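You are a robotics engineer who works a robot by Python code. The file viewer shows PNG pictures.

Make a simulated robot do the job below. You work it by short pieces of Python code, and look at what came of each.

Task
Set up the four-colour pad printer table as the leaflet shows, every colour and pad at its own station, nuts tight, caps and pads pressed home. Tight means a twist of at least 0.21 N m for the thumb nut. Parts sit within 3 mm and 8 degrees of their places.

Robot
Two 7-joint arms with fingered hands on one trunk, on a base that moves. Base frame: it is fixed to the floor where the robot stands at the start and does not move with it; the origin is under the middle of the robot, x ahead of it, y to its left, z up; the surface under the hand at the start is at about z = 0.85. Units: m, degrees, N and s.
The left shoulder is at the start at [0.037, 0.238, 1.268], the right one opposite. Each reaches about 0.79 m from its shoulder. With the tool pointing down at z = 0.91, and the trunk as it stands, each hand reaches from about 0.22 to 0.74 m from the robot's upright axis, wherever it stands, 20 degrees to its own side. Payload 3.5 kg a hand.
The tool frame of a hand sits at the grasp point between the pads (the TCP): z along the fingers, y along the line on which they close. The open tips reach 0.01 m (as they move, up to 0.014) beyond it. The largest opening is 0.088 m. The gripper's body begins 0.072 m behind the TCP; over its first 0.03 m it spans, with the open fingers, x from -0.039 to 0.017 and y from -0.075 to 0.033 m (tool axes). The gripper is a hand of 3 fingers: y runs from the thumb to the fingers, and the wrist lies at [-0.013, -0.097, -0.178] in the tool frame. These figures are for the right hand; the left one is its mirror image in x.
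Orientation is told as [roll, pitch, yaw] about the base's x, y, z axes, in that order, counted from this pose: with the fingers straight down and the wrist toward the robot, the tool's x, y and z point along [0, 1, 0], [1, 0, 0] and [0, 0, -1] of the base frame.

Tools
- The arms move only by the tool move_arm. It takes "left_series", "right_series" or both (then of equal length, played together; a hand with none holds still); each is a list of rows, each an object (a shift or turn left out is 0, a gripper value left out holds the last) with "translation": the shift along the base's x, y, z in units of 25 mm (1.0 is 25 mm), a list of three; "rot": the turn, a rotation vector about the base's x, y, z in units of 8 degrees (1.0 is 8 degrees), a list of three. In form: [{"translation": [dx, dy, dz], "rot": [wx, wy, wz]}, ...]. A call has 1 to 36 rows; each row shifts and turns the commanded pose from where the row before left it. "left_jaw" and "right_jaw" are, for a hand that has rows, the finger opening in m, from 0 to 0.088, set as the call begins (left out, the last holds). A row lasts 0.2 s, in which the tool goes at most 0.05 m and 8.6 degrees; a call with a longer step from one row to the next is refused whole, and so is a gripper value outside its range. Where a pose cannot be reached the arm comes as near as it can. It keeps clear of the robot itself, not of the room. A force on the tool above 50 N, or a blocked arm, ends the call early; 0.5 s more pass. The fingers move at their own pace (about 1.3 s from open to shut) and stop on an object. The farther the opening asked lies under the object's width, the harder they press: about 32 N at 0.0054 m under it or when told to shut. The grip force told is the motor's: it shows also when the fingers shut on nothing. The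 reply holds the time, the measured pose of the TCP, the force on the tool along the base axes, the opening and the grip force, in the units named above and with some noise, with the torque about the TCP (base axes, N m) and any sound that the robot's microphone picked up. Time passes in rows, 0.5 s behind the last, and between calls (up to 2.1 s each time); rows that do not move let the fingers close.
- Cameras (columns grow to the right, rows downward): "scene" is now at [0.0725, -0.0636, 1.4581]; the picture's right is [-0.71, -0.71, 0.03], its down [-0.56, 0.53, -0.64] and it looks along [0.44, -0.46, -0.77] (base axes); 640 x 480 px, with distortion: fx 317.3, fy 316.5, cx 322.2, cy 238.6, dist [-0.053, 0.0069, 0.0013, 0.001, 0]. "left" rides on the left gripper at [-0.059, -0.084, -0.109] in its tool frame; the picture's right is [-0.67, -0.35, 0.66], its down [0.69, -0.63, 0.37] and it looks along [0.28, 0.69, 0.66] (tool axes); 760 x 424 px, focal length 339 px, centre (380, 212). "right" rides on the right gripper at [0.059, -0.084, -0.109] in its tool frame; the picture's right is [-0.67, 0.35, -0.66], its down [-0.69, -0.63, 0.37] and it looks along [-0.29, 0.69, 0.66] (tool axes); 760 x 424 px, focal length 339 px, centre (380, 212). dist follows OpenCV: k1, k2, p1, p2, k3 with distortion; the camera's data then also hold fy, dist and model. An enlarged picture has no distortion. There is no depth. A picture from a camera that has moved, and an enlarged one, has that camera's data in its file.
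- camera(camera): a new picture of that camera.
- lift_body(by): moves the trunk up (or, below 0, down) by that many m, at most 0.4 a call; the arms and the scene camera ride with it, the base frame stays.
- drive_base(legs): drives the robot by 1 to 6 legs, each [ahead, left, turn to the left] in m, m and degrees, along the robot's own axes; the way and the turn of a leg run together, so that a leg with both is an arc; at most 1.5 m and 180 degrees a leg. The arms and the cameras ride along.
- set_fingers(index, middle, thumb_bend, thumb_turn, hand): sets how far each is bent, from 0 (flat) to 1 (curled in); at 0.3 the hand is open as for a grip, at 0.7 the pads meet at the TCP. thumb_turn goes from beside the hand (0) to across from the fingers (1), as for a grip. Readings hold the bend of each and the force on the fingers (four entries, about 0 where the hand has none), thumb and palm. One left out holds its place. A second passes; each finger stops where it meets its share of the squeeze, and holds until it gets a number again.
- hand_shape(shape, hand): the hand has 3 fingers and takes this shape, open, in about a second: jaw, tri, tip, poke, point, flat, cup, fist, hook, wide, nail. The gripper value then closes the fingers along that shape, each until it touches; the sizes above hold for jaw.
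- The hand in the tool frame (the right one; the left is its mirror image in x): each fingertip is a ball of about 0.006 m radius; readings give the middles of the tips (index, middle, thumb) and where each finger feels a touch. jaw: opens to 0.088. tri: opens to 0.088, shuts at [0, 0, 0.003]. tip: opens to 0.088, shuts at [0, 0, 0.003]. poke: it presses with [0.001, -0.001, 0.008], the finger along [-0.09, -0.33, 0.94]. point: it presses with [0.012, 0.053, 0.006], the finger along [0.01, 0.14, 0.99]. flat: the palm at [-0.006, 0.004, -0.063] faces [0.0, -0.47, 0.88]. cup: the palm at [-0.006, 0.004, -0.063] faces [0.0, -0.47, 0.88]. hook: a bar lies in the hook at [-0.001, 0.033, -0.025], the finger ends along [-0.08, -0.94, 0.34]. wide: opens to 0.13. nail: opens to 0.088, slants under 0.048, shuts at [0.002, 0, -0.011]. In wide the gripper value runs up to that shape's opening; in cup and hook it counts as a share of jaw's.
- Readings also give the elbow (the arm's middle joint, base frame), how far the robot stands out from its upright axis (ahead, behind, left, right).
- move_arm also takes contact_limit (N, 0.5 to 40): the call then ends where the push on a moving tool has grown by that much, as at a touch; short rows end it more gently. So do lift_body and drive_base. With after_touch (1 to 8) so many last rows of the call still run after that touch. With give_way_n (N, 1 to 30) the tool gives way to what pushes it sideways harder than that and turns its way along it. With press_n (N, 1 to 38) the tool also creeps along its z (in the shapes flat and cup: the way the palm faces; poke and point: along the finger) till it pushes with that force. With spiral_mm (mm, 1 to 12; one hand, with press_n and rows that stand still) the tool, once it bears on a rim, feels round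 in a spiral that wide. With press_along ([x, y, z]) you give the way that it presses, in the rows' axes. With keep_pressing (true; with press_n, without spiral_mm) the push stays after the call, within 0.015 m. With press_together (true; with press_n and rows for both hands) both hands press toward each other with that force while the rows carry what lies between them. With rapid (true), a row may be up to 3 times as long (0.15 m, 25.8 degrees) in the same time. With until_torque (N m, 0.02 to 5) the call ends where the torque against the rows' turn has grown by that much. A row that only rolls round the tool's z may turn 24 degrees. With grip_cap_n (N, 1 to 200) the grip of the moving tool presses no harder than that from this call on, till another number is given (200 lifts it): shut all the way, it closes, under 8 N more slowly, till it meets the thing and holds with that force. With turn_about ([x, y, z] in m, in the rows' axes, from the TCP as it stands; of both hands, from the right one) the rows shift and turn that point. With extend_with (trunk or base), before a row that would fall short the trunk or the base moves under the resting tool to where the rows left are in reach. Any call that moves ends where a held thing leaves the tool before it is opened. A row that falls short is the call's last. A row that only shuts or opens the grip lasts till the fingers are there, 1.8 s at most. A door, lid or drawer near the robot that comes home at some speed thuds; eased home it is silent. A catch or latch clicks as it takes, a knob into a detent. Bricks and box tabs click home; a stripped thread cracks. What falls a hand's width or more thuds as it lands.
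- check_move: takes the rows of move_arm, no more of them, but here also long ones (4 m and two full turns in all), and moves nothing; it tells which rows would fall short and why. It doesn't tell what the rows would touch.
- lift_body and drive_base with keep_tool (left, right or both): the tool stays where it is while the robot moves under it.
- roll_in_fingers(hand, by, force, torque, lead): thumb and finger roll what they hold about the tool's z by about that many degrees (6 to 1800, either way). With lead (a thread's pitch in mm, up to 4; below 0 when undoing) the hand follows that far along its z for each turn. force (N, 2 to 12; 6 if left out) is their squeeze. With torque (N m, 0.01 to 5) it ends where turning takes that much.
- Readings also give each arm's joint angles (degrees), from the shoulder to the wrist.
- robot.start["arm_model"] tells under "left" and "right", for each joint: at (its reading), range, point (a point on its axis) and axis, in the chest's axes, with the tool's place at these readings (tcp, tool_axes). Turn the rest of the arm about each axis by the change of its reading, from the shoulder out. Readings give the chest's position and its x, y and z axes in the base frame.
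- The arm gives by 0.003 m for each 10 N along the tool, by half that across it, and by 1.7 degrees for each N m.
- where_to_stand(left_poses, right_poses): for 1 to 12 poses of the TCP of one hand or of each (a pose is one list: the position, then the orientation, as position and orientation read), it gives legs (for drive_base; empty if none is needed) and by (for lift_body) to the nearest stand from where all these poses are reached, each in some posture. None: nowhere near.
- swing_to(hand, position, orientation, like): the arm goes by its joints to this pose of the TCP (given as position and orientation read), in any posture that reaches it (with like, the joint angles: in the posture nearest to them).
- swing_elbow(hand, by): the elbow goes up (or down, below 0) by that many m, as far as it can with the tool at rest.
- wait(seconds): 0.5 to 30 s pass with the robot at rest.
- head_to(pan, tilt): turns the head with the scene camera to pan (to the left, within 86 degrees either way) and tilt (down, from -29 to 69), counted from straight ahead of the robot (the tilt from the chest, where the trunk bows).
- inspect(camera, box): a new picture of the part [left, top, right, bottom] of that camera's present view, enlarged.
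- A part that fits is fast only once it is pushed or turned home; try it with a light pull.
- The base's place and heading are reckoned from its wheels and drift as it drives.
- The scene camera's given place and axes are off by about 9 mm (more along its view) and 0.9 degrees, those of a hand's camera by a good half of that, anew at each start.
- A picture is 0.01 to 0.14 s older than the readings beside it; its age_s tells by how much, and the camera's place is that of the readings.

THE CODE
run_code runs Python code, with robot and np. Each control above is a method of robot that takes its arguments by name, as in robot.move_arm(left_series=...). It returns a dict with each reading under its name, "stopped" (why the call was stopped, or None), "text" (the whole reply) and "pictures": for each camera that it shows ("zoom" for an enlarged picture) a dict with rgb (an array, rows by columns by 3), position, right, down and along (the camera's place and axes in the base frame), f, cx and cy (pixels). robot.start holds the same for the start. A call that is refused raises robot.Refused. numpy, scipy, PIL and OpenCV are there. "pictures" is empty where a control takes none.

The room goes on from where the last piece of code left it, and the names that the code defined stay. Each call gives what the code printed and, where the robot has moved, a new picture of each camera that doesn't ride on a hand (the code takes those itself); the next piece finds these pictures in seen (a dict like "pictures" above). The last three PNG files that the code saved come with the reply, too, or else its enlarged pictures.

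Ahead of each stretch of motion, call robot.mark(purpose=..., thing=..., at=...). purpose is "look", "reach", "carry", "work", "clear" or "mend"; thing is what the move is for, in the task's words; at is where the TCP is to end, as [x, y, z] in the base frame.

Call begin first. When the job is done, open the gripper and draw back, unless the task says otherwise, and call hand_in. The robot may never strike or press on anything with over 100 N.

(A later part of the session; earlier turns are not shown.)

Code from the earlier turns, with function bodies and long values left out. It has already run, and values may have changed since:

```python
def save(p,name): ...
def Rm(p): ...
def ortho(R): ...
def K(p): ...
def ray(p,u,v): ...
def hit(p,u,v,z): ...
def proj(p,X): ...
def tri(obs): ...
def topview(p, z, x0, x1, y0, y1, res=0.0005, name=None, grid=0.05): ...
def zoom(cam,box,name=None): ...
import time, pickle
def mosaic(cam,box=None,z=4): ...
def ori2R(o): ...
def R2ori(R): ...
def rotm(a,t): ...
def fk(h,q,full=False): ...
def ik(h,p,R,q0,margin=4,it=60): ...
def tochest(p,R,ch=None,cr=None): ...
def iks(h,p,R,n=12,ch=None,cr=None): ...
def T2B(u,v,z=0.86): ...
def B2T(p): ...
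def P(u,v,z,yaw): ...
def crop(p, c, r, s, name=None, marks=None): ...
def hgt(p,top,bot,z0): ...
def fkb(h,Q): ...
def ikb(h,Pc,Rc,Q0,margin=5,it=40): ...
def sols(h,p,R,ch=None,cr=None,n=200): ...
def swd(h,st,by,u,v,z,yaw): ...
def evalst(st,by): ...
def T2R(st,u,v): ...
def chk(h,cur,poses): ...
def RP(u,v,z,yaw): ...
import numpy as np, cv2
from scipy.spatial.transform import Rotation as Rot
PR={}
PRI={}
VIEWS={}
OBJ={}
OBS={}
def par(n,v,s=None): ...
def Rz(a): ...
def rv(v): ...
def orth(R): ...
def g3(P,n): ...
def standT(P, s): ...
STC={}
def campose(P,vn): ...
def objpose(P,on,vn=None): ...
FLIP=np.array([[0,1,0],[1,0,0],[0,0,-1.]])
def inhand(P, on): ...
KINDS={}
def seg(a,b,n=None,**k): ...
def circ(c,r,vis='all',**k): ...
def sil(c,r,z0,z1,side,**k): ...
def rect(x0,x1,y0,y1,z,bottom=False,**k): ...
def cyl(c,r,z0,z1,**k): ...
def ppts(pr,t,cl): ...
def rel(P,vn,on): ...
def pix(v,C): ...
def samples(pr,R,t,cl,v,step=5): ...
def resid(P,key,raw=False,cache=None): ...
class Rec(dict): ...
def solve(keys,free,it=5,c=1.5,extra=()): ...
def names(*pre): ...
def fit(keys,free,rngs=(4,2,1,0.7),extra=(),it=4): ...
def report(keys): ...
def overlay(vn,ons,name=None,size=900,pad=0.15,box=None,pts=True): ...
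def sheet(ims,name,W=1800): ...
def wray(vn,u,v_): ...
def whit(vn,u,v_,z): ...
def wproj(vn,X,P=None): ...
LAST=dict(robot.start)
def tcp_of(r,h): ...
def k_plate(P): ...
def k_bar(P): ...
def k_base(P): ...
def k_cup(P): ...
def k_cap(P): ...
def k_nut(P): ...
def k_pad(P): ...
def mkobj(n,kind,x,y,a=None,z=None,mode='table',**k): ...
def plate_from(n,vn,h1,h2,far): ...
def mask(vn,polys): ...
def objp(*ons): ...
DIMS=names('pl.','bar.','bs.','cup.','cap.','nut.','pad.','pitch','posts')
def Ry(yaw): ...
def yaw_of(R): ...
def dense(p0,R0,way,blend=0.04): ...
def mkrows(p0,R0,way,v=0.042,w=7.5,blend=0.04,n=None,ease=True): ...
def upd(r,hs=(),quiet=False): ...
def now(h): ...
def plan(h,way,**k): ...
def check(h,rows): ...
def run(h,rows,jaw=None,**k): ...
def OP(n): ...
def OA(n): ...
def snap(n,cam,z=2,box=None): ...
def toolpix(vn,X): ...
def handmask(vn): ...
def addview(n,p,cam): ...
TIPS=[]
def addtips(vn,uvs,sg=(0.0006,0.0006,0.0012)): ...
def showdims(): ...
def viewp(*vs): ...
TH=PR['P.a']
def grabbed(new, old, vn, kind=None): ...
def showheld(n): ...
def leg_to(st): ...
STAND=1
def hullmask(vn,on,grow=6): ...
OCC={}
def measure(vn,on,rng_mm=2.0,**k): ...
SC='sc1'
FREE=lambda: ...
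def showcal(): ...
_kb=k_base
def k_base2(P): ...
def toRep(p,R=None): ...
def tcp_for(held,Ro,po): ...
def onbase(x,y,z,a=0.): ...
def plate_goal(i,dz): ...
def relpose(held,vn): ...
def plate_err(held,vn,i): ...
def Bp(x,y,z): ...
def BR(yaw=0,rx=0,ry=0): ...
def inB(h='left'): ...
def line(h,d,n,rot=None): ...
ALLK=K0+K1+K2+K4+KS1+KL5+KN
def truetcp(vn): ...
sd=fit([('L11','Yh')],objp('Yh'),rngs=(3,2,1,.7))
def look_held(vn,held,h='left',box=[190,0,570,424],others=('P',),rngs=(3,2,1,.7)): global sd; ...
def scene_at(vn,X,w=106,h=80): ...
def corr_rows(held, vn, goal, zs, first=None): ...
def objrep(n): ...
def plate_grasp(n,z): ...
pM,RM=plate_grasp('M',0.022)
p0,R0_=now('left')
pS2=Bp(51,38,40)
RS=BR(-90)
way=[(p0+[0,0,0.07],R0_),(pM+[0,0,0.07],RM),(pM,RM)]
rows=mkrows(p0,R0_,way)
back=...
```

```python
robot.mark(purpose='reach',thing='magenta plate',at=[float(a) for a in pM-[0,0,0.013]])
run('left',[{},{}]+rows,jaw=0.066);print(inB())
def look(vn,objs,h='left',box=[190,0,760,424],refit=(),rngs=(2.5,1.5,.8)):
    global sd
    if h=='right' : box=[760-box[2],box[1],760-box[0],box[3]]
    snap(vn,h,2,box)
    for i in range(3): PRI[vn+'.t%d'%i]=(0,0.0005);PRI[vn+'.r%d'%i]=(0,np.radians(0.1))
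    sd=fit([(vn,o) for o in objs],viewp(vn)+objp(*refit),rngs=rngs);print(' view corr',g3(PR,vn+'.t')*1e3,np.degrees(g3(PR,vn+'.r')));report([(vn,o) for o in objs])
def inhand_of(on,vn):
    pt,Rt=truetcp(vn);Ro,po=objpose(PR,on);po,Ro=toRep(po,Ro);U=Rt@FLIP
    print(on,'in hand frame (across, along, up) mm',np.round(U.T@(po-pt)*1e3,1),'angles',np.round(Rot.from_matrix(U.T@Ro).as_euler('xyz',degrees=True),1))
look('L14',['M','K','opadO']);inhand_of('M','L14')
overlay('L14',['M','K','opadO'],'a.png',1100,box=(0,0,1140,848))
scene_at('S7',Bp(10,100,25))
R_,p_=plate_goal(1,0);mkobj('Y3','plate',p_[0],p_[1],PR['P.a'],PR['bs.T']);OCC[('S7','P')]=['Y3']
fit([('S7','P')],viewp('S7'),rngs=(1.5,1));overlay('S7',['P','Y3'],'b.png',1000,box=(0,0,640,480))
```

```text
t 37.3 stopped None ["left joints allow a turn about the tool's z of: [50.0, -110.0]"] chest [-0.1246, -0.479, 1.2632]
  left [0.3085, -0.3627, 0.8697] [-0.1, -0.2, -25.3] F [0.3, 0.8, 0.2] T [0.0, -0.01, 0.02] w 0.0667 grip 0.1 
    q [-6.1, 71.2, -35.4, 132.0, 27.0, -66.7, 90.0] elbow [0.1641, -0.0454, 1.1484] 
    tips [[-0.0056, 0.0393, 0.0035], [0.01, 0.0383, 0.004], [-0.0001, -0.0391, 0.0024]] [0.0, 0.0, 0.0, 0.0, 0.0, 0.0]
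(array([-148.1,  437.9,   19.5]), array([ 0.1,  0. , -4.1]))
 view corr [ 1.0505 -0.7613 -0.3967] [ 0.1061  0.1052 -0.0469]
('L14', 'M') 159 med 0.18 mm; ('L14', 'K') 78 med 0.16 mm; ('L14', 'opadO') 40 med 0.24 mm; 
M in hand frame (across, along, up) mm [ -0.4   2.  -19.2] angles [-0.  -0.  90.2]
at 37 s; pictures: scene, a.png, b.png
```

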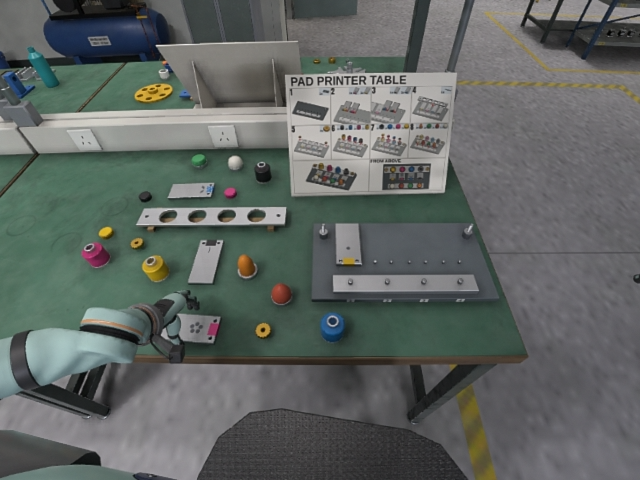

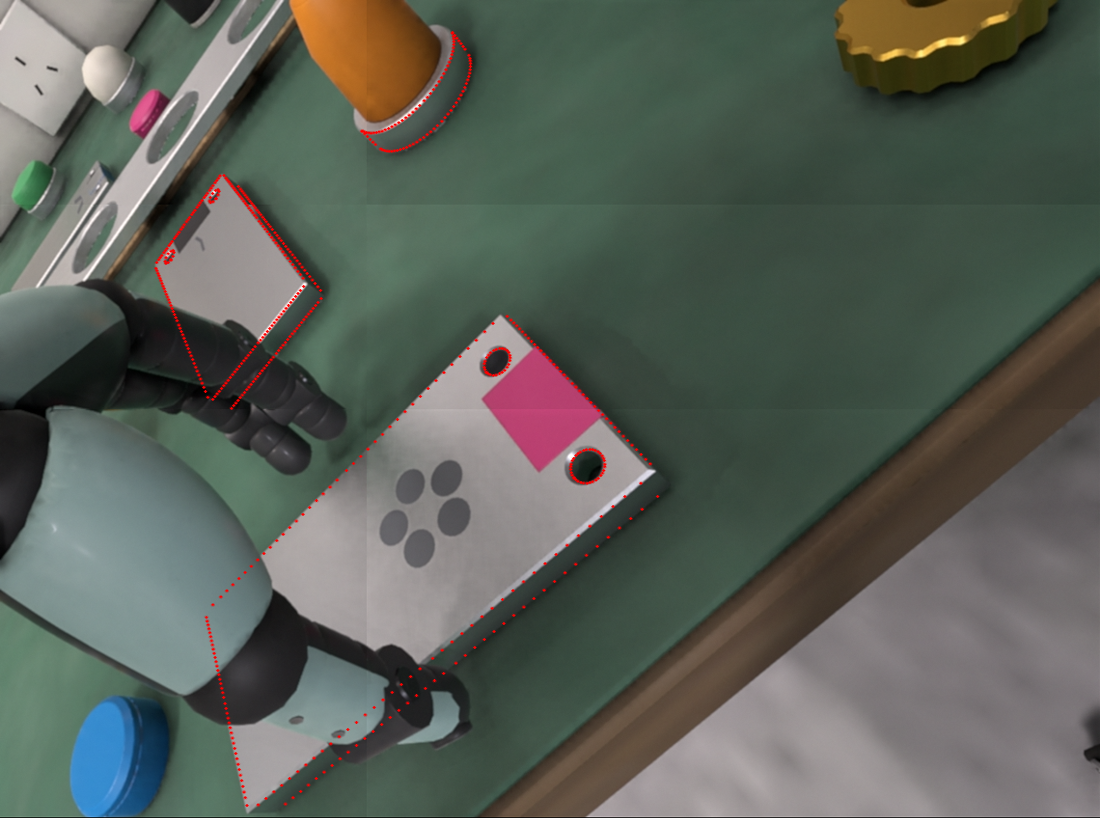

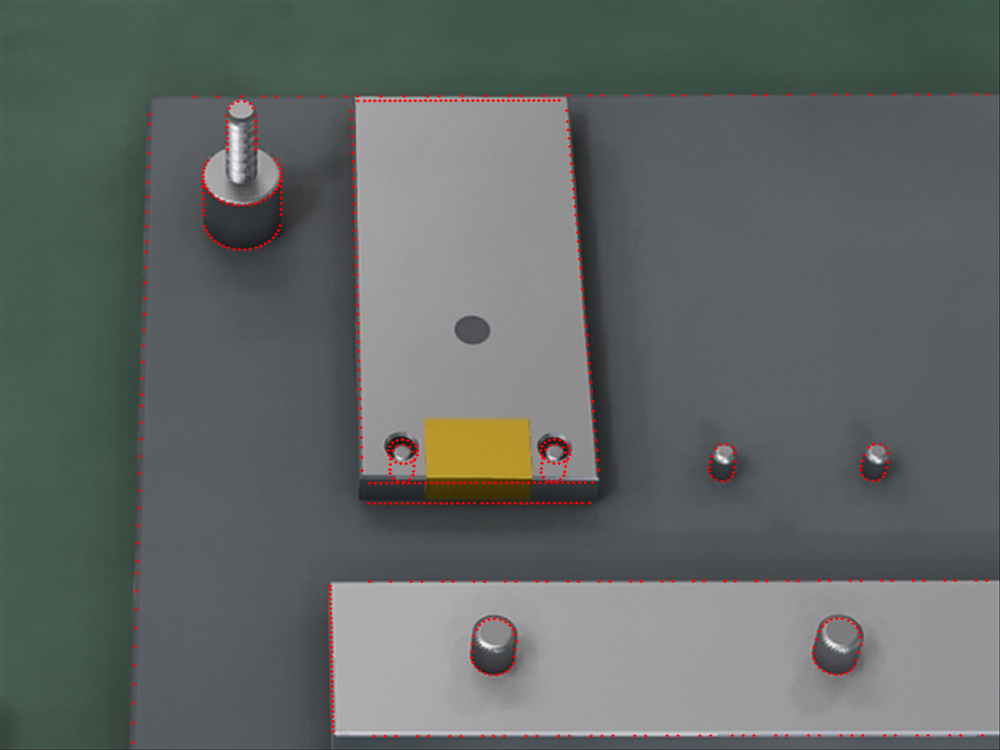

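```python
def grip_plate(n,vn,h='left',along=0.0005,ztcp=0.0088):
    pt,Rt=truetcp(vn);p,a=objrep(n);R=Ry(a-90);g=np.r_[(p-R@[along,0,0])[:2],PR['zt']+ztcp]
    d=g-pt;w=np.degrees(Rot.from_matrix(R@Rt.T).as_rotvec());print(' shift',d*1e3,w)
    rows=line(h,[d[0],d[1],d[2]*.55],1,w)+line(h,[0,0,d[2]*.33],1)+line(h,[0,0,d[2]*.12-0.0005],1)
    run(h,rows);print(inB(h))
    run(h,[{}]*2,jaw=0.0,press_n=6,grip_cap_n=200);print(inB(h),LAST.get(h+'_touch'))
grip_plate('M','L14')
def newheld(n,kind,x=0,y=0,z=0,a=None,h='left'):
    mkobj(n,kind,x,y,a,z,mode=h);par(n+'.rx',0);par(n+'.ry',0)
newheld('Mh','plate',0,0.0005,-0.009,np.pi/2)
look_held('L15','Mh',others=('K',))
```

```text
shift [  0.3213   1.5442 -10.3993] [ 0.0141 -0.0283  0.214 ]
t 38.5 stopped None ["left joints allow a turn about the tool's z of: [50.0, -110.0]"] chest [-0.1246, -0.479, 1.2632]
  left [0.3095, -0.36, 0.8599] [-0.1, -0.2, -25.3] F [0.1, -0.5, 0.8] T [0.0, -0.02, 0.0] w 0.0667 grip 0.0 
    q [-6.5, 70.3, -35.9, 130.3, 25.2, -65.0, 89.4] elbow [0.1603, -0.0455, 1.1434] 
    tips [[-0.0056, 0.0393, 0.0035], [0.0102, 0.0385, 0.0037], [-0.0001, -0.0391, 0.0024]] [0.1, 0.4, 0.0, 0.0, 0.1, 0.0]
(array([-149.7,  439.4,   10. ]), array([ 0.1, -0.1, -4.1]))
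t 40.2 stopped None ['left_mean force: [0.05, 0.84, 5.6]', 'left_touch: [[-0.0047, 0.0274, 0.0033], [0.0078, 0.0282, 0.003], [-0.0003, -0.0279, 0.0035]]', 'right_mean force: [-0.19, 0.41, -0.17]', "left joints allow a turn about the tool's z of: [50.0, -110.0]"] chest [-0.1239, -0.4798, 1.2611]
  left [0.3094, -0.3603, 0.8591] [-0.1, -0.3, -25.3] F [-0.3, 2.0, 6.1] T [-0.02, -0.04, 0.07] w 0.0418 grip 31.9 
    q [-6.5, 70.1, -36.0, 130.2, 25.0, -65.0, 89.3] elbow [0.1604, -0.0478, 1.14] 
    tips [[-0.0047, 0.0313, 0.0024], [0.0099, 0.0317, 0.0027], [-0.0003, -0.0307, 0.0024]] [22.9, 11.5, 0.0, 0.0, 33.2, 0.0]
(array([-149.5,  439.1,    9.6]), array([-0. , -0.2, -4. ])) [[-0.0047, 0.0274, 0.0033], [0.0078, 0.0282, 0.003], [-0.0003, -0.0279, 0.0035]]
Mh xyz mm [ 0.97  0.77 -9.26] rx,ry,a [ 0.15 -0.53 90.31] sd [0.64, 0.26, 0.59]
 view corr [ 0.4173 -0.423   0.0235] [0.0795 0.1168 0.0584]
('L15', 'Mh') 147 med 0.09 mm; ('L15', 'K') 90 med 0.23 mm;
at 40 s; pictures: scene, 294_zoom.png, 295_zoom.png, 296_zoom.png
```

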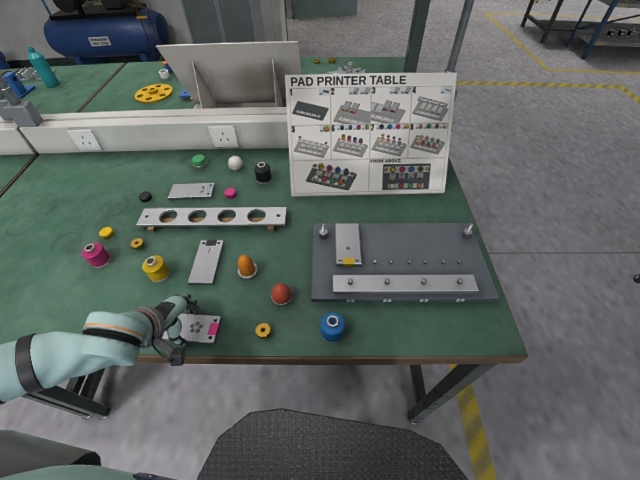

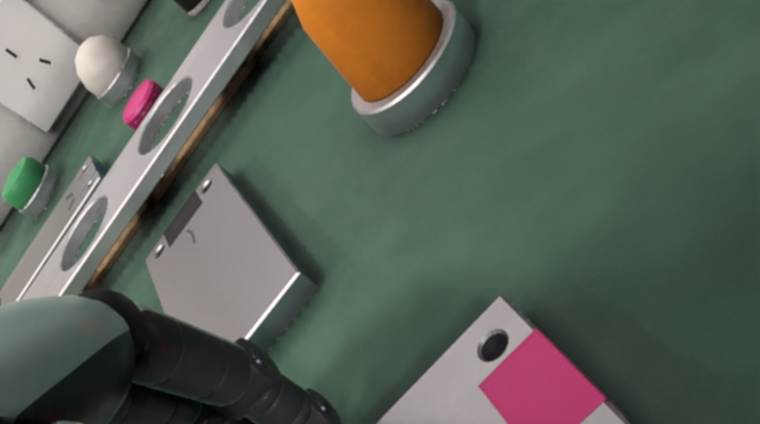

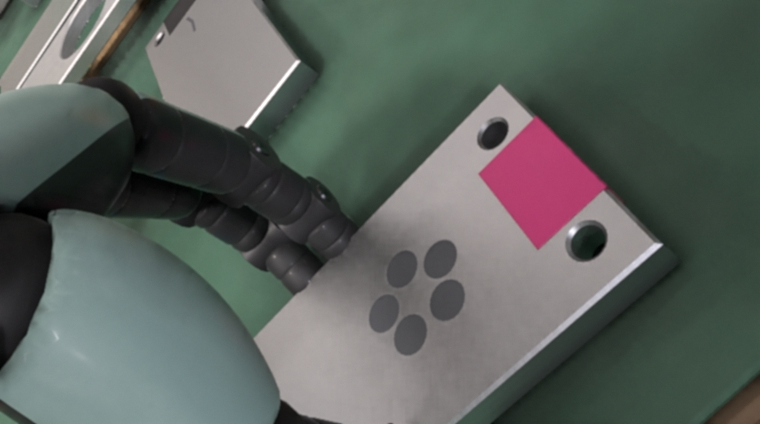

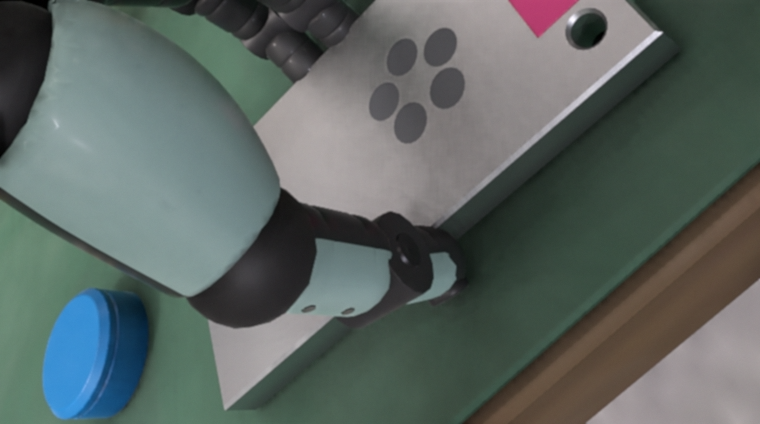

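```python
pg,Rg=tcp_for('Mh',*plate_goal(2,0.017))
robot.mark(purpose='carry',thing='magenta plate',at=[float(a) for a in pg-[0,0,0.016]])
p0,R0_=now('left');y0,y1=yaw_of(R0_),yaw_of(Rg)
way=[(Bp(-140,430,90),y0+(y1-y0)*0.1),(Bp(46,48,80),y0+(y1-y0)*0.95),(pg,Rg)]
rows=mkrows(p0,R0_,way,v=0.046,w=8.3,blend=0.025);check('left',rows)
run('left',rows);print(inB(),LAST.get('left_touch'))
OCC[('L16','P')]=['Y3']
look_held('L16','Mh');plate_err('Mh','L16',2)
overlay('L16',['P','Mh'],'a.png',1000,box=(0,0,760,848))
```

```text
14 rows: every row is in reach
t 44.1 stopped None ['left_touch: [[-0.0054, 0.0286, 0.0033], [0.0088, 0.0283, 0.0032], [-0.0011, -0.0283, 0.0029]]', "left joints allow a turn about the tool's z of: [0.0, -120.0]"] chest [-0.1231, -0.4839, 1.2616]
  left [0.3518, -0.8054, 0.8909] [-0.2, 0.5, -111.3] F [0.5, -0.3, -5.3] T [-0.02, 0.01, -0.03] w 0.0411 grip 31.8 
    q [67.2, 5.0, -51.2, 30.6, 105.0, -66.3, -42.7] elbow [0.2489, -0.483, 1.1474] 
    tips [[-0.0053, 0.0294, 0.0028], [0.0099, 0.0317, 0.0027], [-0.0014, -0.032, 0.0031]] [20.5, 10.8, 0.0, 0.0, 31.1, 0.0]
(array([51.5, 38.9, 39.3]), array([  0. ,   0.7, -90. ])) [[-0.0054, 0.0286, 0.0033], [0.0088, 0.0283, 0.0032], [-0.0011, -0.0283, 0.0029]]
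Mh xyz mm [  0.45  -0.47 -10.08] rx,ry,a [-0.6  -0.26 90.75] sd [0.62, 0.23, 0.55]
 view corr [-0.3849 -0.3267 -0.3874] [ 0.1156 -0.0574 -0.0925]
('L16', 'Mh') 147 med 0.05 mm; ('L16', 'P') 221 med 0.11 mm; 
 hole 1 mm [-0.29 -0.43 14.92]
 hole -1 mm [ 0.18 -0.43 14.75]
 angles [0.27 0.63 0.76]
at 44 s; pictures: scene, a.png
```

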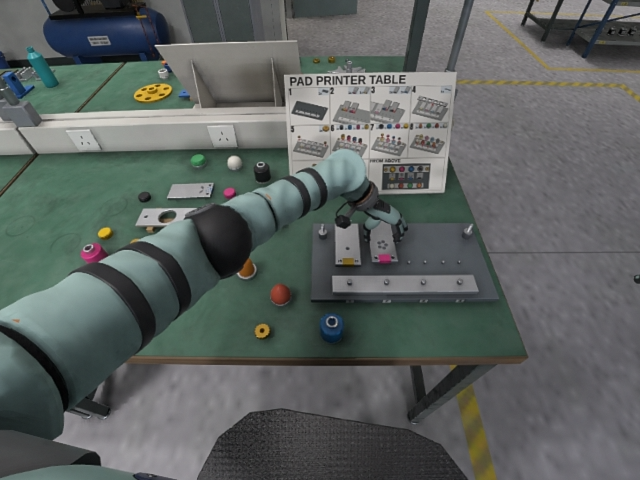

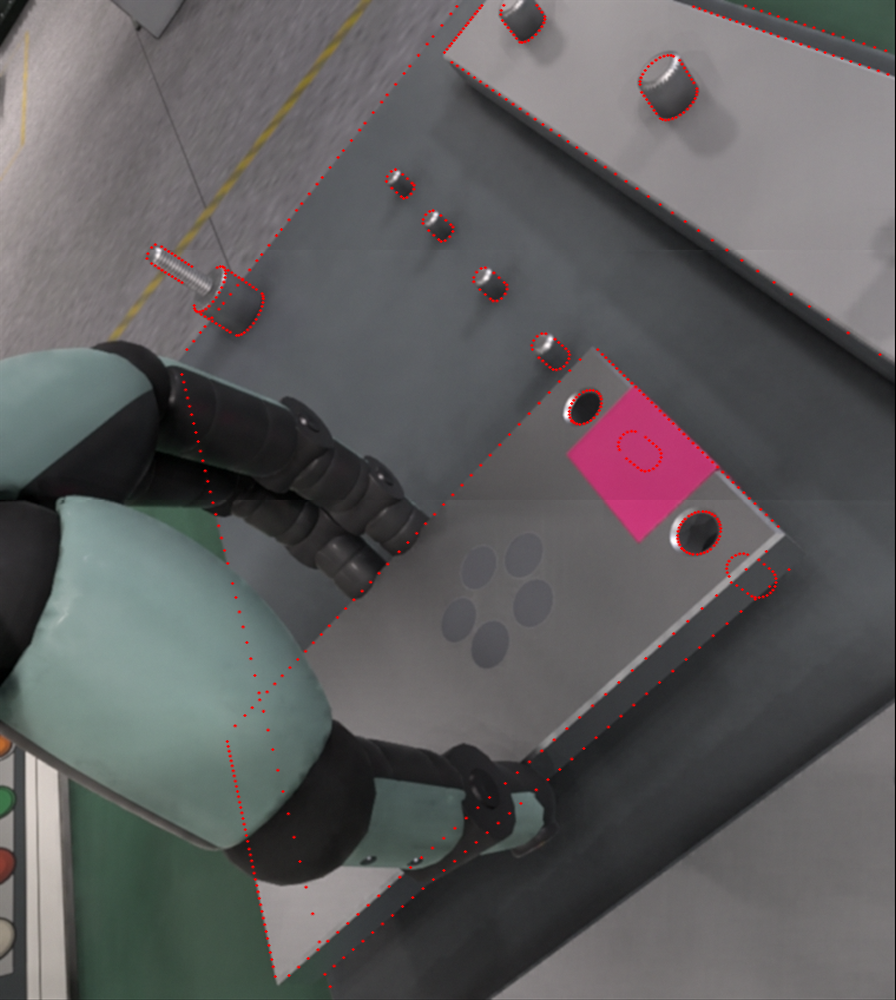

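```python
rows,d=corr_rows('Mh','L16',plate_goal(2,0),[-0.003,-0.004,-0.004,-0.0025,-0.0012])
run('left',rows,contact_limit=10);print(inB(),LAST.get('left_touch'))
OCC[('L17','P')]=['Y3']
look_held('L17','Mh');plate_err('Mh','L17',2)
overlay('L17',['P','Mh'],'a.png',900,box=(250,200,760,600))
```

```text
shift [ -0.12  -0.18 -14.27] turn [-0.48 -0.49 -0.76]
t 45.5 stopped None ['left_touch: [[-0.005, 0.0281, 0.0034], [0.0084, 0.0271, 0.0027], [-0.0006, -0.0289, 0.0036]]', "left joints allow a turn about the tool's z of: [0.0, -120.0]"] chest [-0.124, -0.4809, 1.2617]
  left [0.3525, -0.8059, 0.8772] [0.4, 0.2, -112.3] F [-1.4, 2.1, 3.7] T [-0.07, 0.0, -0.05] w 0.0407 grip 32.9 
    q [68.8, 0.7, -48.7, 20.1, 106.7, -65.7, -51.4] elbow [0.2356, -0.4997, 1.149] 
    tips [[-0.0053, 0.0294, 0.0028], [0.009, 0.0303, 0.003], [-0.0013, -0.0326, 0.004]] [19.6, 10.7, 0.1, 0.0, 32.0, 0.0]
(array([50.3, 37.7, 28.4]), array([  0.4,   0.4, -91.1])) [[-0.005, 0.0281, 0.0034], [0.0084, 0.0271, 0.0027], [-0.0006, -0.0289, 0.0036]]
Mh xyz mm [ 0.14 -0.61 -9.34] rx,ry,a [-0.32 -0.55 90.84] sd [0.62, 0.22, 0.57]
 view corr [0.3436 0.8889 0.4666] [-0.0779  0.0283  0.0315]
('L17', 'Mh') 134 med 0.07 mm; ('L17', 'P') 194 med 0.15 mm; 
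 hole 1 mm [-0.37  0.46  2.35]
 hole -1 mm [-0.53  0.46  2.39]
 angles [-0.06 -0.13 -0.25]
at 45 s; pictures: scene, a.png
```

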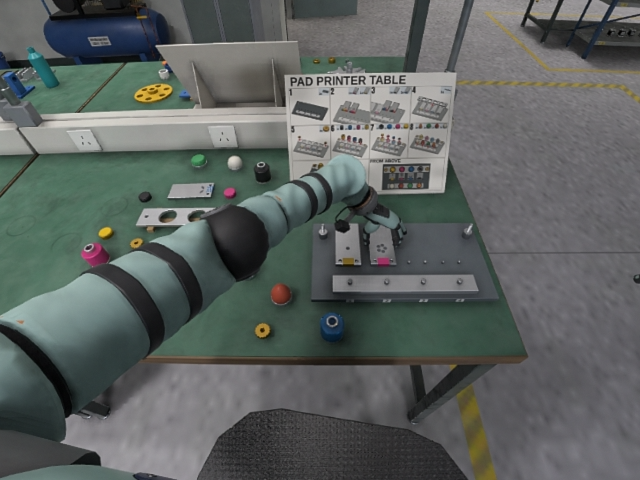

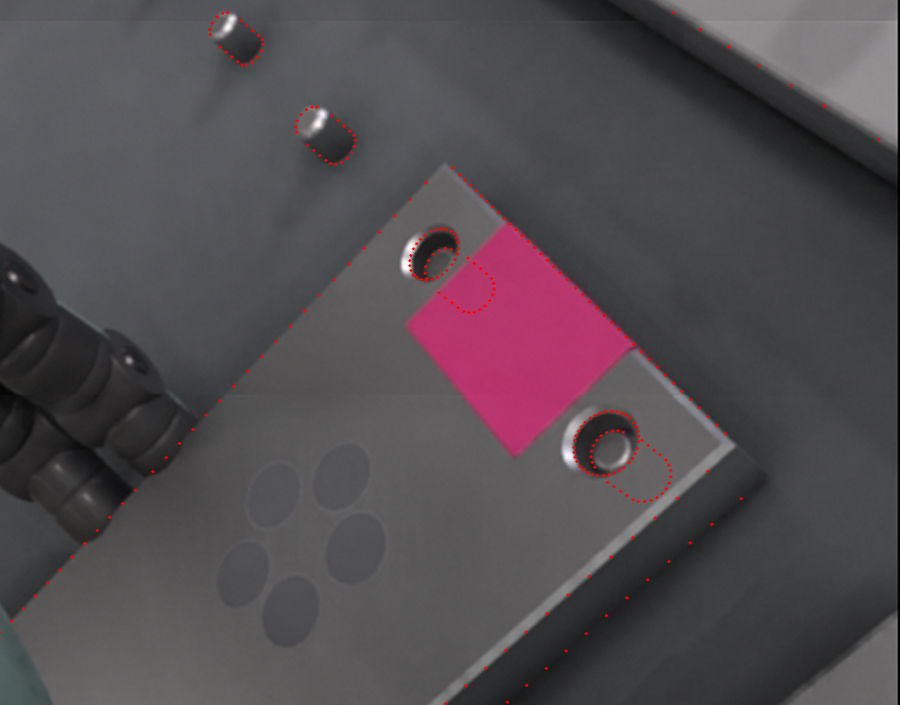

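```python
for n,v,s in(('bs.T',.0179,.0002),('bs.rT',.0099,.0005),('bs.ph',.006,.0001),('bs.Ph',.0153,.001),('bs.th',.040,.001)): par(n,v,s)
PR['Y3.z']=PR['bs.T']
def k_base3(P):
    o=_kb(P)
    for pr in o:
        t=pr['tag']
        if t.startswith('pin') and pr['t']=='c': pr['draw']=True
        if t.startswith('pin') and pr['t']=='y': pr['z1']=pr['z0']+0.005
        if t in('bot','railb'): pr['draw']=True
        if t.startswith('post') and pr['t']=='c' and pr['vis']=='near': pr['draw']=True
        if t=='top': pr['a'][2]-=P['bs.rnd'];pr['b'][2]-=P['bs.rnd'];pr['w']=0.5
    return o
par('bs.rnd',0.002,0.001);DIMS.append('bs.rnd');KINDS['base']=k_base3
stB=(0.16,-0.49,-20)
def robot_T():
    x,y,hd=LAST['robot x, y, heading'];return Rz(np.radians(hd)),np.array([x,y,0])
cT=B2T(OP('C'));c=T2R(stB,cT[0],cT[1]);yawC=OA('C')-90-np.degrees(TH)-stB[2];print(cT,c,yawC)
Rr,pr_=robot_T();pre=pr_+Rr@np.r_[c,0.995];Rpre=Rr@Ry(yawC)
p0,R0_=now('left')
way=[(p0+[0,0,0.075]+(pre-p0)*[.06,.06,0],yaw_of(R0_)+3),(pre,Rpre)]
rows=[{},{}]+mkrows(p0,R0_,way,v=0.046,w=8.3,blend=0.03);check('left',rows)
robot.mark(purpose='reach',thing='blue plate',at=[float(a) for a in OP('C')+[0,0,0.009]])
run('left',rows,jaw=0.062);print(inB())
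scene_at('S8',Bp(20,70,25));OCC[('S8','P')]=['Y3','M3']
R_,p_=plate_goal(2,0);mkobj('M3','plate',p_[0],p_[1],PR['P.a'],PR['bs.T'])
fit([('S8','P')],viewp('S8'),rngs=(1.5,1));overlay('S8',['P','Y3','M3'],'b.png',1200,box=(0,0,640,480))
```

```text
[ 0.8225 -0.1311  0.8499] [0.4998 0.5638] 21.998722059715732
18 rows: every row is in reach
t 51.9 stopped None ["left joints allow a turn about the tool's z of: [70.0, -110.0]"] chest [-0.1231, -0.4796, 1.2614]
  left [0.606, -0.2459, 0.9913] [-0.1, 0.2, -7.6] F [-0.1, -0.5, -0.3] T [0.02, -0.01, 0.0] w 0.0621 grip 0.0 
    q [31.3, 82.6, -39.4, 80.0, 80.6, -52.8, 49.5] elbow [0.2601, -0.0922, 1.2321] 
    tips [[-0.0046, 0.0369, 0.0044], [0.0093, 0.0373, 0.0029], [0.0003, -0.038, 0.002]] [0.0, 0.0, 0.1, 0.1, 0.0, 0.1]
(array([ 84.4, 653.2, 140.9]), array([-0.1,  0.2, 13.6]))
at 52 s; pictures: scene, b.png
```

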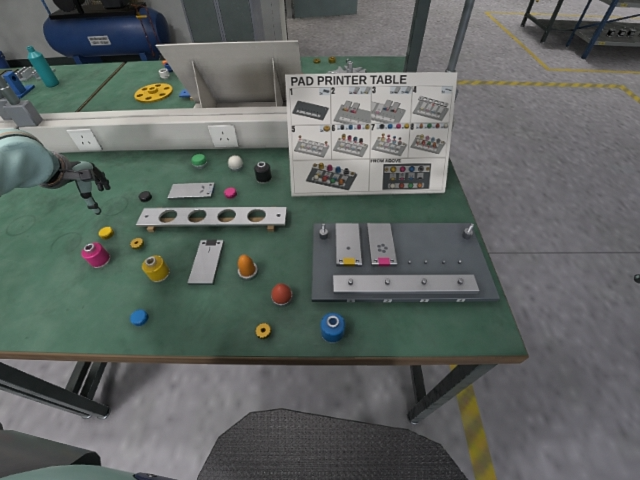

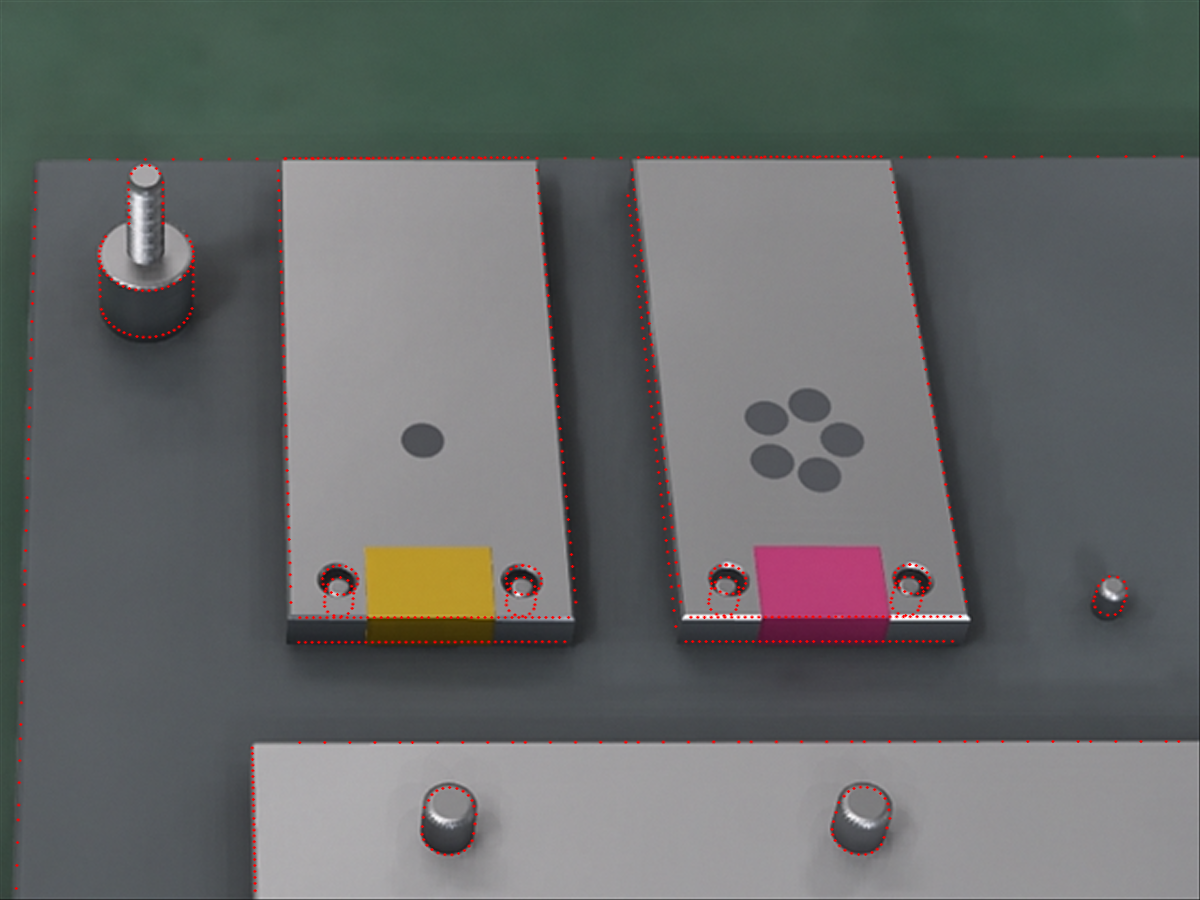

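```python
def leg_to(st):
    x,y,hd=LAST['robot x, y, heading'];tg,Rq=toRep(np.array(T2B(st[0],st[1])),Rz(np.radians(st[2])+TH));tg=tg[:2];th=np.arctan2(Rq[1,0],Rq[0,0])-np.radians(hd)
    D=Rz(-np.radians(hd))[:2,:2]@(tg-[x,y])
    V=np.eye(2) if abs(th)<1e-6 else np.array([[np.sin(th),-(1-np.cos(th))],[1-np.cos(th),np.sin(th)]])/th
    a=np.linalg.solve(V,D);return [float(a[0]),float(a[1]),float(np.degrees(th))],tg
def newstand():
    global STAND
    o=STAND;STAND+=1;c=np.array([*LAST['robot x, y, heading'][:2],0.]);Rs,ts=standT(PR,o);STC[STAND]=c;d=Rs@c+ts-c
    par('st%d.x'%STAND,d[0],0.02);par('st%d.y'%STAND,d[1],0.02);par('st%d.a'%STAND,PR['st%d.a'%o],0.03)
leg,tg=leg_to(stB);print(leg,tg)
r=upd(robot.drive_base(legs=[leg]),['left']);print(r['robot x, y, heading'],B2T(np.r_[r['robot x, y, heading'][:2],0]))
r=upd(robot.lift_body(by=-0.075),['left','right']);print(r['chest axes'],r['robot x, y, heading'])
newstand()
p=snap('L18','left',2,[190,0,760,424]);overlay('L18',['C','ocupK','opadW','opadG','ocapM','B'],'a.png',1140,box=(0,0,1140,848))
```

```text
[0.07691513794745737, 0.031912494916817295, -11.685643123570099] [-0.0276 -0.5088]
t 53.6 stopped None [] chest [-0.0383, -0.4979, 1.2627]
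  left [0.7229, -0.415, 0.9896] [-0.1, 0.0, -18.9] F [0.1, -0.1, 0.9] T [0.01, 0.02, -0.03] w 0.0621 grip 0.0 
    q [31.2, 82.7, -39.4, 80.3, 79.7, -52.7, 50.6] elbow [0.4125, -0.1949, 1.2347] 
    tips [[-0.0046, 0.0369, 0.0044], [0.0093, 0.0373, 0.0029], [0.0003, -0.038, 0.002]] [0.1, 0.1, 0.1, 0.0, 0.0, 0.0]
[-0.0276, -0.5074, -41.5] [ 0.1567 -0.4834  0.    ]
t 55.1 stopped None [] chest [-0.0265, -0.5076, 1.1855]
  left [0.7193, -0.4129, 0.9165] [-0.1, 0.0, -18.9] F [0.4, 0.5, 0.1] T [0.02, -0.01, 0.03] w 0.0621 grip 0.2 
    q [25.4, 85.1, -30.4, 84.7, 79.4, -53.7, 52.0] elbow [0.4144, -0.1912, 1.1571] 
    tips [[-0.0046, 0.0369, 0.0044], [0.0093, 0.0373, 0.0029], [0.0003, -0.038, 0.002]] [0.0, 0.0, 0.1, 0.0, 0.0, 0.0]
  right [-0.0429, -1.0225, 1.0071] [0.1, 0.2, -41.3] F [-0.4, -0.3, 0.0] T [-0.01, 0.01, -0.03] w 0.0875 grip 0.1 
    q [20.5, 138.3, -45.6, 141.2, 50.9, -16.5, 84.8] elbow [-0.299, -0.8775, 1.3937] 
    tips [[0.0054, 0.0492, 0.0022], [-0.0088, 0.0497, 0.0032], [0.0003, -0.05, 0.0006]] [0.1, 0.1, 0.1, 0.0, 0.0, 0.0]
[[0.7465, -0.6576, -0.1014], [0.661, 0.7504, -0.0008], [0.0766, -0.0664, 0.9948]] [-0.0279, -0.5073, -41.5]
at 55 s; pictures: scene, a.png
```

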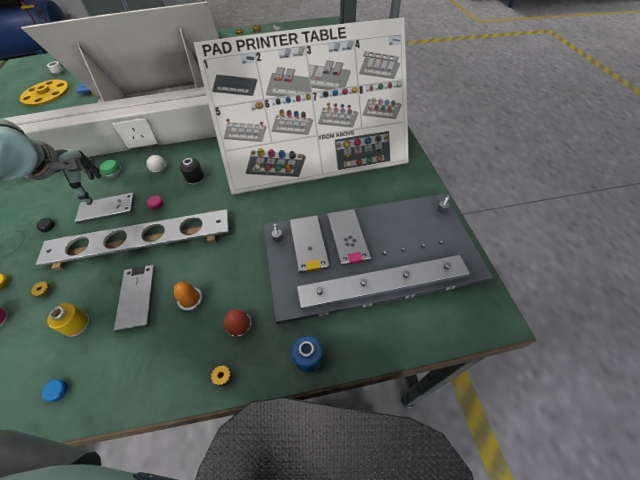

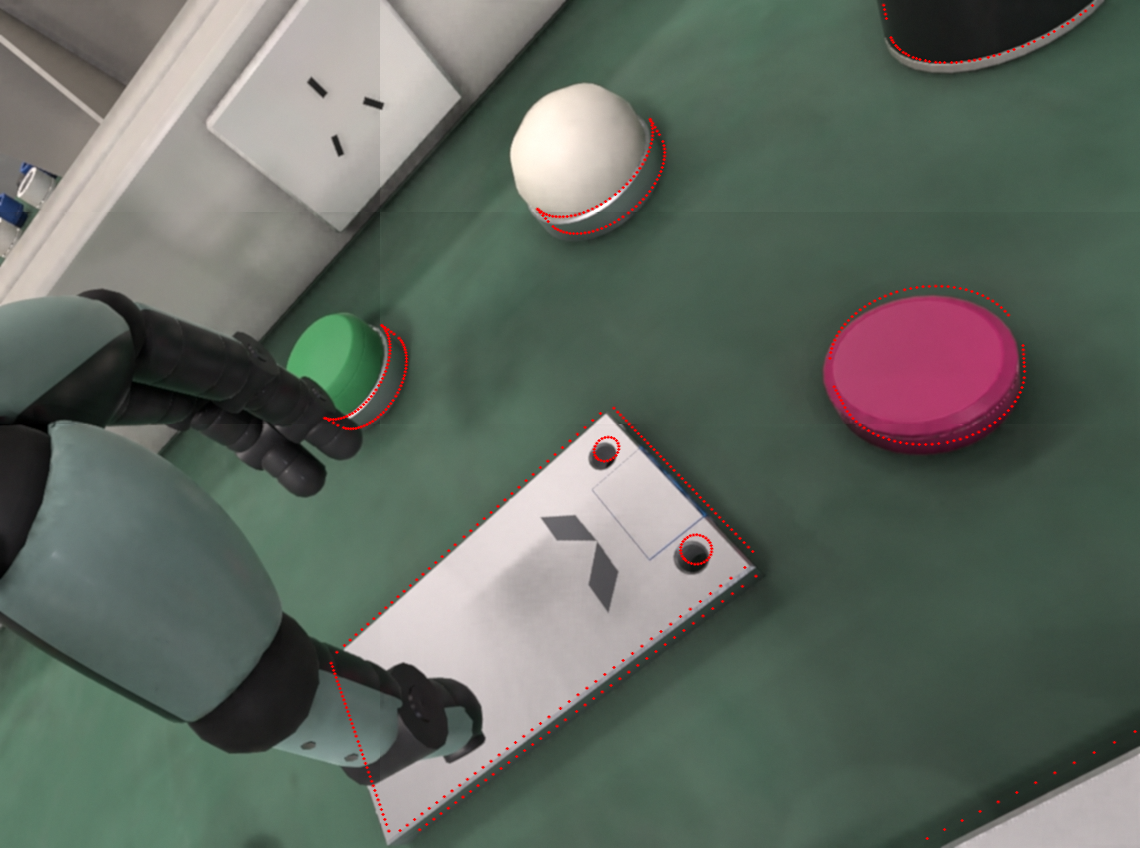

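```python
p=snap('S9','scene',5,[20,150,500,410]);VIEWS['S9']['cam']='sc2';SC='sc2'
for i in range(3):
    par('sc2.t%d'%i,PR['sc1.t%d'%i],0.004);par('sc2.r%d'%i,PR['sc1.r%d'%i],0.004)
CAL=names('scene.','left.','right.','sc1.','sc2.')
OCC[('S9','P')]=['Y3','M3']
KL18=[('L18',o) for o in('C','ocupK','opadW','opadG','ocapM')]
KS9=[('S9',o) for o in('P','K','B','ocupK','opadW','ocapM','ocapK','onut1','onut2','ocupY','ocupC','opadO','opadR2','ocapC','Y3','M3')]
sd=fit(KL18,names('st2.'),rngs=(4,2.5,1.5));print([PR[n] for n in names('st2.')])
sd=fit(KS9,names('sc2.'),rngs=(6,4,2.5,1.5));report(KS9)
for k in ALLK:
    if k[1]=='P' and k[0]!='L5': measure(*k,0.8)
OBS[('L5','P')]=[]
ALLK=ALLK+KL18+KS9+[('L14','M'),('L14','K'),('L14','opadO'),('S3','opadR2')]
FREE=lambda: [f for f in objp(*[o for o in OBJ if OBJ[o]['mode']=='table'])+DIMS+CAL+['zt']+viewp(*{k[0] for k in ALLK})+names('st') if f not in('Y3.z','M3.z')]
t=time.time()
for r_ in(1.2,0.8):
    for k in KL18+KS9: measure(*k,r_)
    sd=solve(ALLK,FREE(),it=3,extra=TIPS)
print(time.time()-t);showcal();showdims();report(KL18+KS9);inhand_of('C','L18')
for o in('Y3','M3'): print(relpose(o,'S9')[1]*1e3,OA(o)-OA('P'))
overlay('S9',[k[1] for k in KS9],'a.png',1900,pad=0.02)
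```

```text
[np.float64(0.0010343892919406157), np.float64(-0.008357567876930644), np.float64(-0.00010517740452962934)]
('S9', 'P') 429 med 0.24 mm; ('S9', 'K') 167 med 0.11 mm; ('S9', 'B') 371 med 0.18 mm; ('S9', 'ocupK') 96 med 0.28 mm; ('S9', 'opadW') 38 med 0.18 mm; ('S9', 'ocapM') 41 med 0.25 mm; ('S9', 'ocapK') 47 med 0.15 mm; ('S9', 'onut1') 58 med 0.34 mm; ('S9', 'onut2') 63 med 0.45 mm; ('S9', 'ocupY') 154 med 0.13 mm; ('S9', 'ocupC') 137 med 0.24 mm; ('S9', 'opadO') 42 med 0.15 mm; ('S9', 'opadR2') 56 med 0.15 mm; ('S9', 'ocapC') 65 med 0.16 mm; ('S9', 'Y3') 181 med 0.27 mm; ('S9', 'M3') 176 med 0.22 mm; 
12.377891540527344
left [ 5.3672 -0.4536 -1.3618] [ 0.4395  0.1462 -0.0096] [0.4, 0.4, 0.5]
right [ 1.9061 -2.0268 -0.9736] [0.3168 0.3266 0.011 ] [0.5, 0.5, 0.8]
sc1 [-0.5527  6.0101  2.2948] [ 1.0689 -0.6504 -0.4848] [1.0, 1.1, 1.1]
sc2 [-1.476   7.5649  1.8781] [ 1.1183 -0.6467 -0.4772] [1.4, 1.2, 1.3]
scene [-1.6936  7.5968  2.0285] [ 1.1363 -0.626  -0.5143] [1.1, 0.9, 1.2]
zt 0.8501571611356981 0.0004445895970572937 {'st1.x': np.float64(0.0001), 'st1.y': np.float64(-0.0074), 'st1.a': np.float64(0.0007), 'st2.x': np.float64(0.0013), 'st2.y': np.float64(-0.0086), 'st2.a': np.float64(0.0)}
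{'pl.T': 8.6, 'pl.L': 119.5, 'pl.W': 55.5, 'pl.hx': 8.9, 'pl.hs': 18.0, 'pl.hr': 3.5, 'bar.L': 375.3, 'bar.W': 58.4, 'bar.T': 6.8, 'bar.R': 22.9, 'bar.hr': 4.6, 'pitch': 76.0, 'posts': 170.0, 'bs.T': 17.9, 'bs.W': 194.5, 'bs.f': 88.8, 'bs.b': 120.0, 'bs.pr': 2.8, 'bs.ph': 6.0, 'bs.r0': 78.0, 'bs.r1': 38.3, 'bs.rW': 149.7, 'bs.rT': 10.0, 'bs.su': 58.0, 'bs.sr': 4.8, 'bs.sh': 8.9, 'bs.pu': 77.8, 'bs.Pr': 9.8, 'bs.Ph': 15.6, 'bs.tr': 3.6, 'bs.th': 40.1, 'cup.R': 22.4, 'cup.H': 40.0, 'cup.nr': 10.7, 'cup.ni': 7.5, 'cup.nh': 50.6, 'cap.R': 15.9, 'cap.H': 12.3, 'nut.R': 14.2, 'nut.H': 13.7, 'nut.hr': 4.5, 'pad.R': 21.8, 'pad.H': 10.1, 'bs.rnd': 2.4}
('L18', 'C') 154 med 0.12 mm; ('L18', 'ocupK') 44 med 0.13 mm; ('L18', 'opadW') 56 med 0.07 mm; ('L18', 'opadG') 25 med 0.13 mm; ('L18', 'ocapM') 87 med 0.07 mm; ('S9', 'P') 421 med 0.11 mm; ('S9', 'K') 167 med 0.11 mm; ('S9', 'B') 369 med 0.15 mm; ('S9', 'ocupK') 96 med 0.16 mm; ('S9', 'opadW') 36 med 0.13 mm; ('S9', 'ocapM') 41 med 0.12 mm; ('S9', 'ocapK') 47 med 0.13 mm; ('S9', 'onut1') 53 med 0.33 mm; ('S9', 'onut2') 51 med 0.31 mm; ('S9', 'ocupY') 154 med 0.14 mm; ('S9', 'ocupC') 136 med 0.21 mm; ('S9', 'opadO') 40 med 0.07 mm; ('S9', 'opadR2') 52 med 0.09 mm; ('S9', 'ocapC') 68 med 0.10 mm; ('S9', 'Y3') 182 med 0.24 mm; ('S9', 'M3') 169 med 0.09 mm; 
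C in hand frame (across, along, up) mm [ -2.6   4.2 -65.7] angles [-0.1  0.1 89.8]
[ 50.4321 113.964   -0.0186] -0.5630892402785257
[50.3609 37.6993 -0.0186] -0.2580605454043905
at 55 s; pictures: a.png
```

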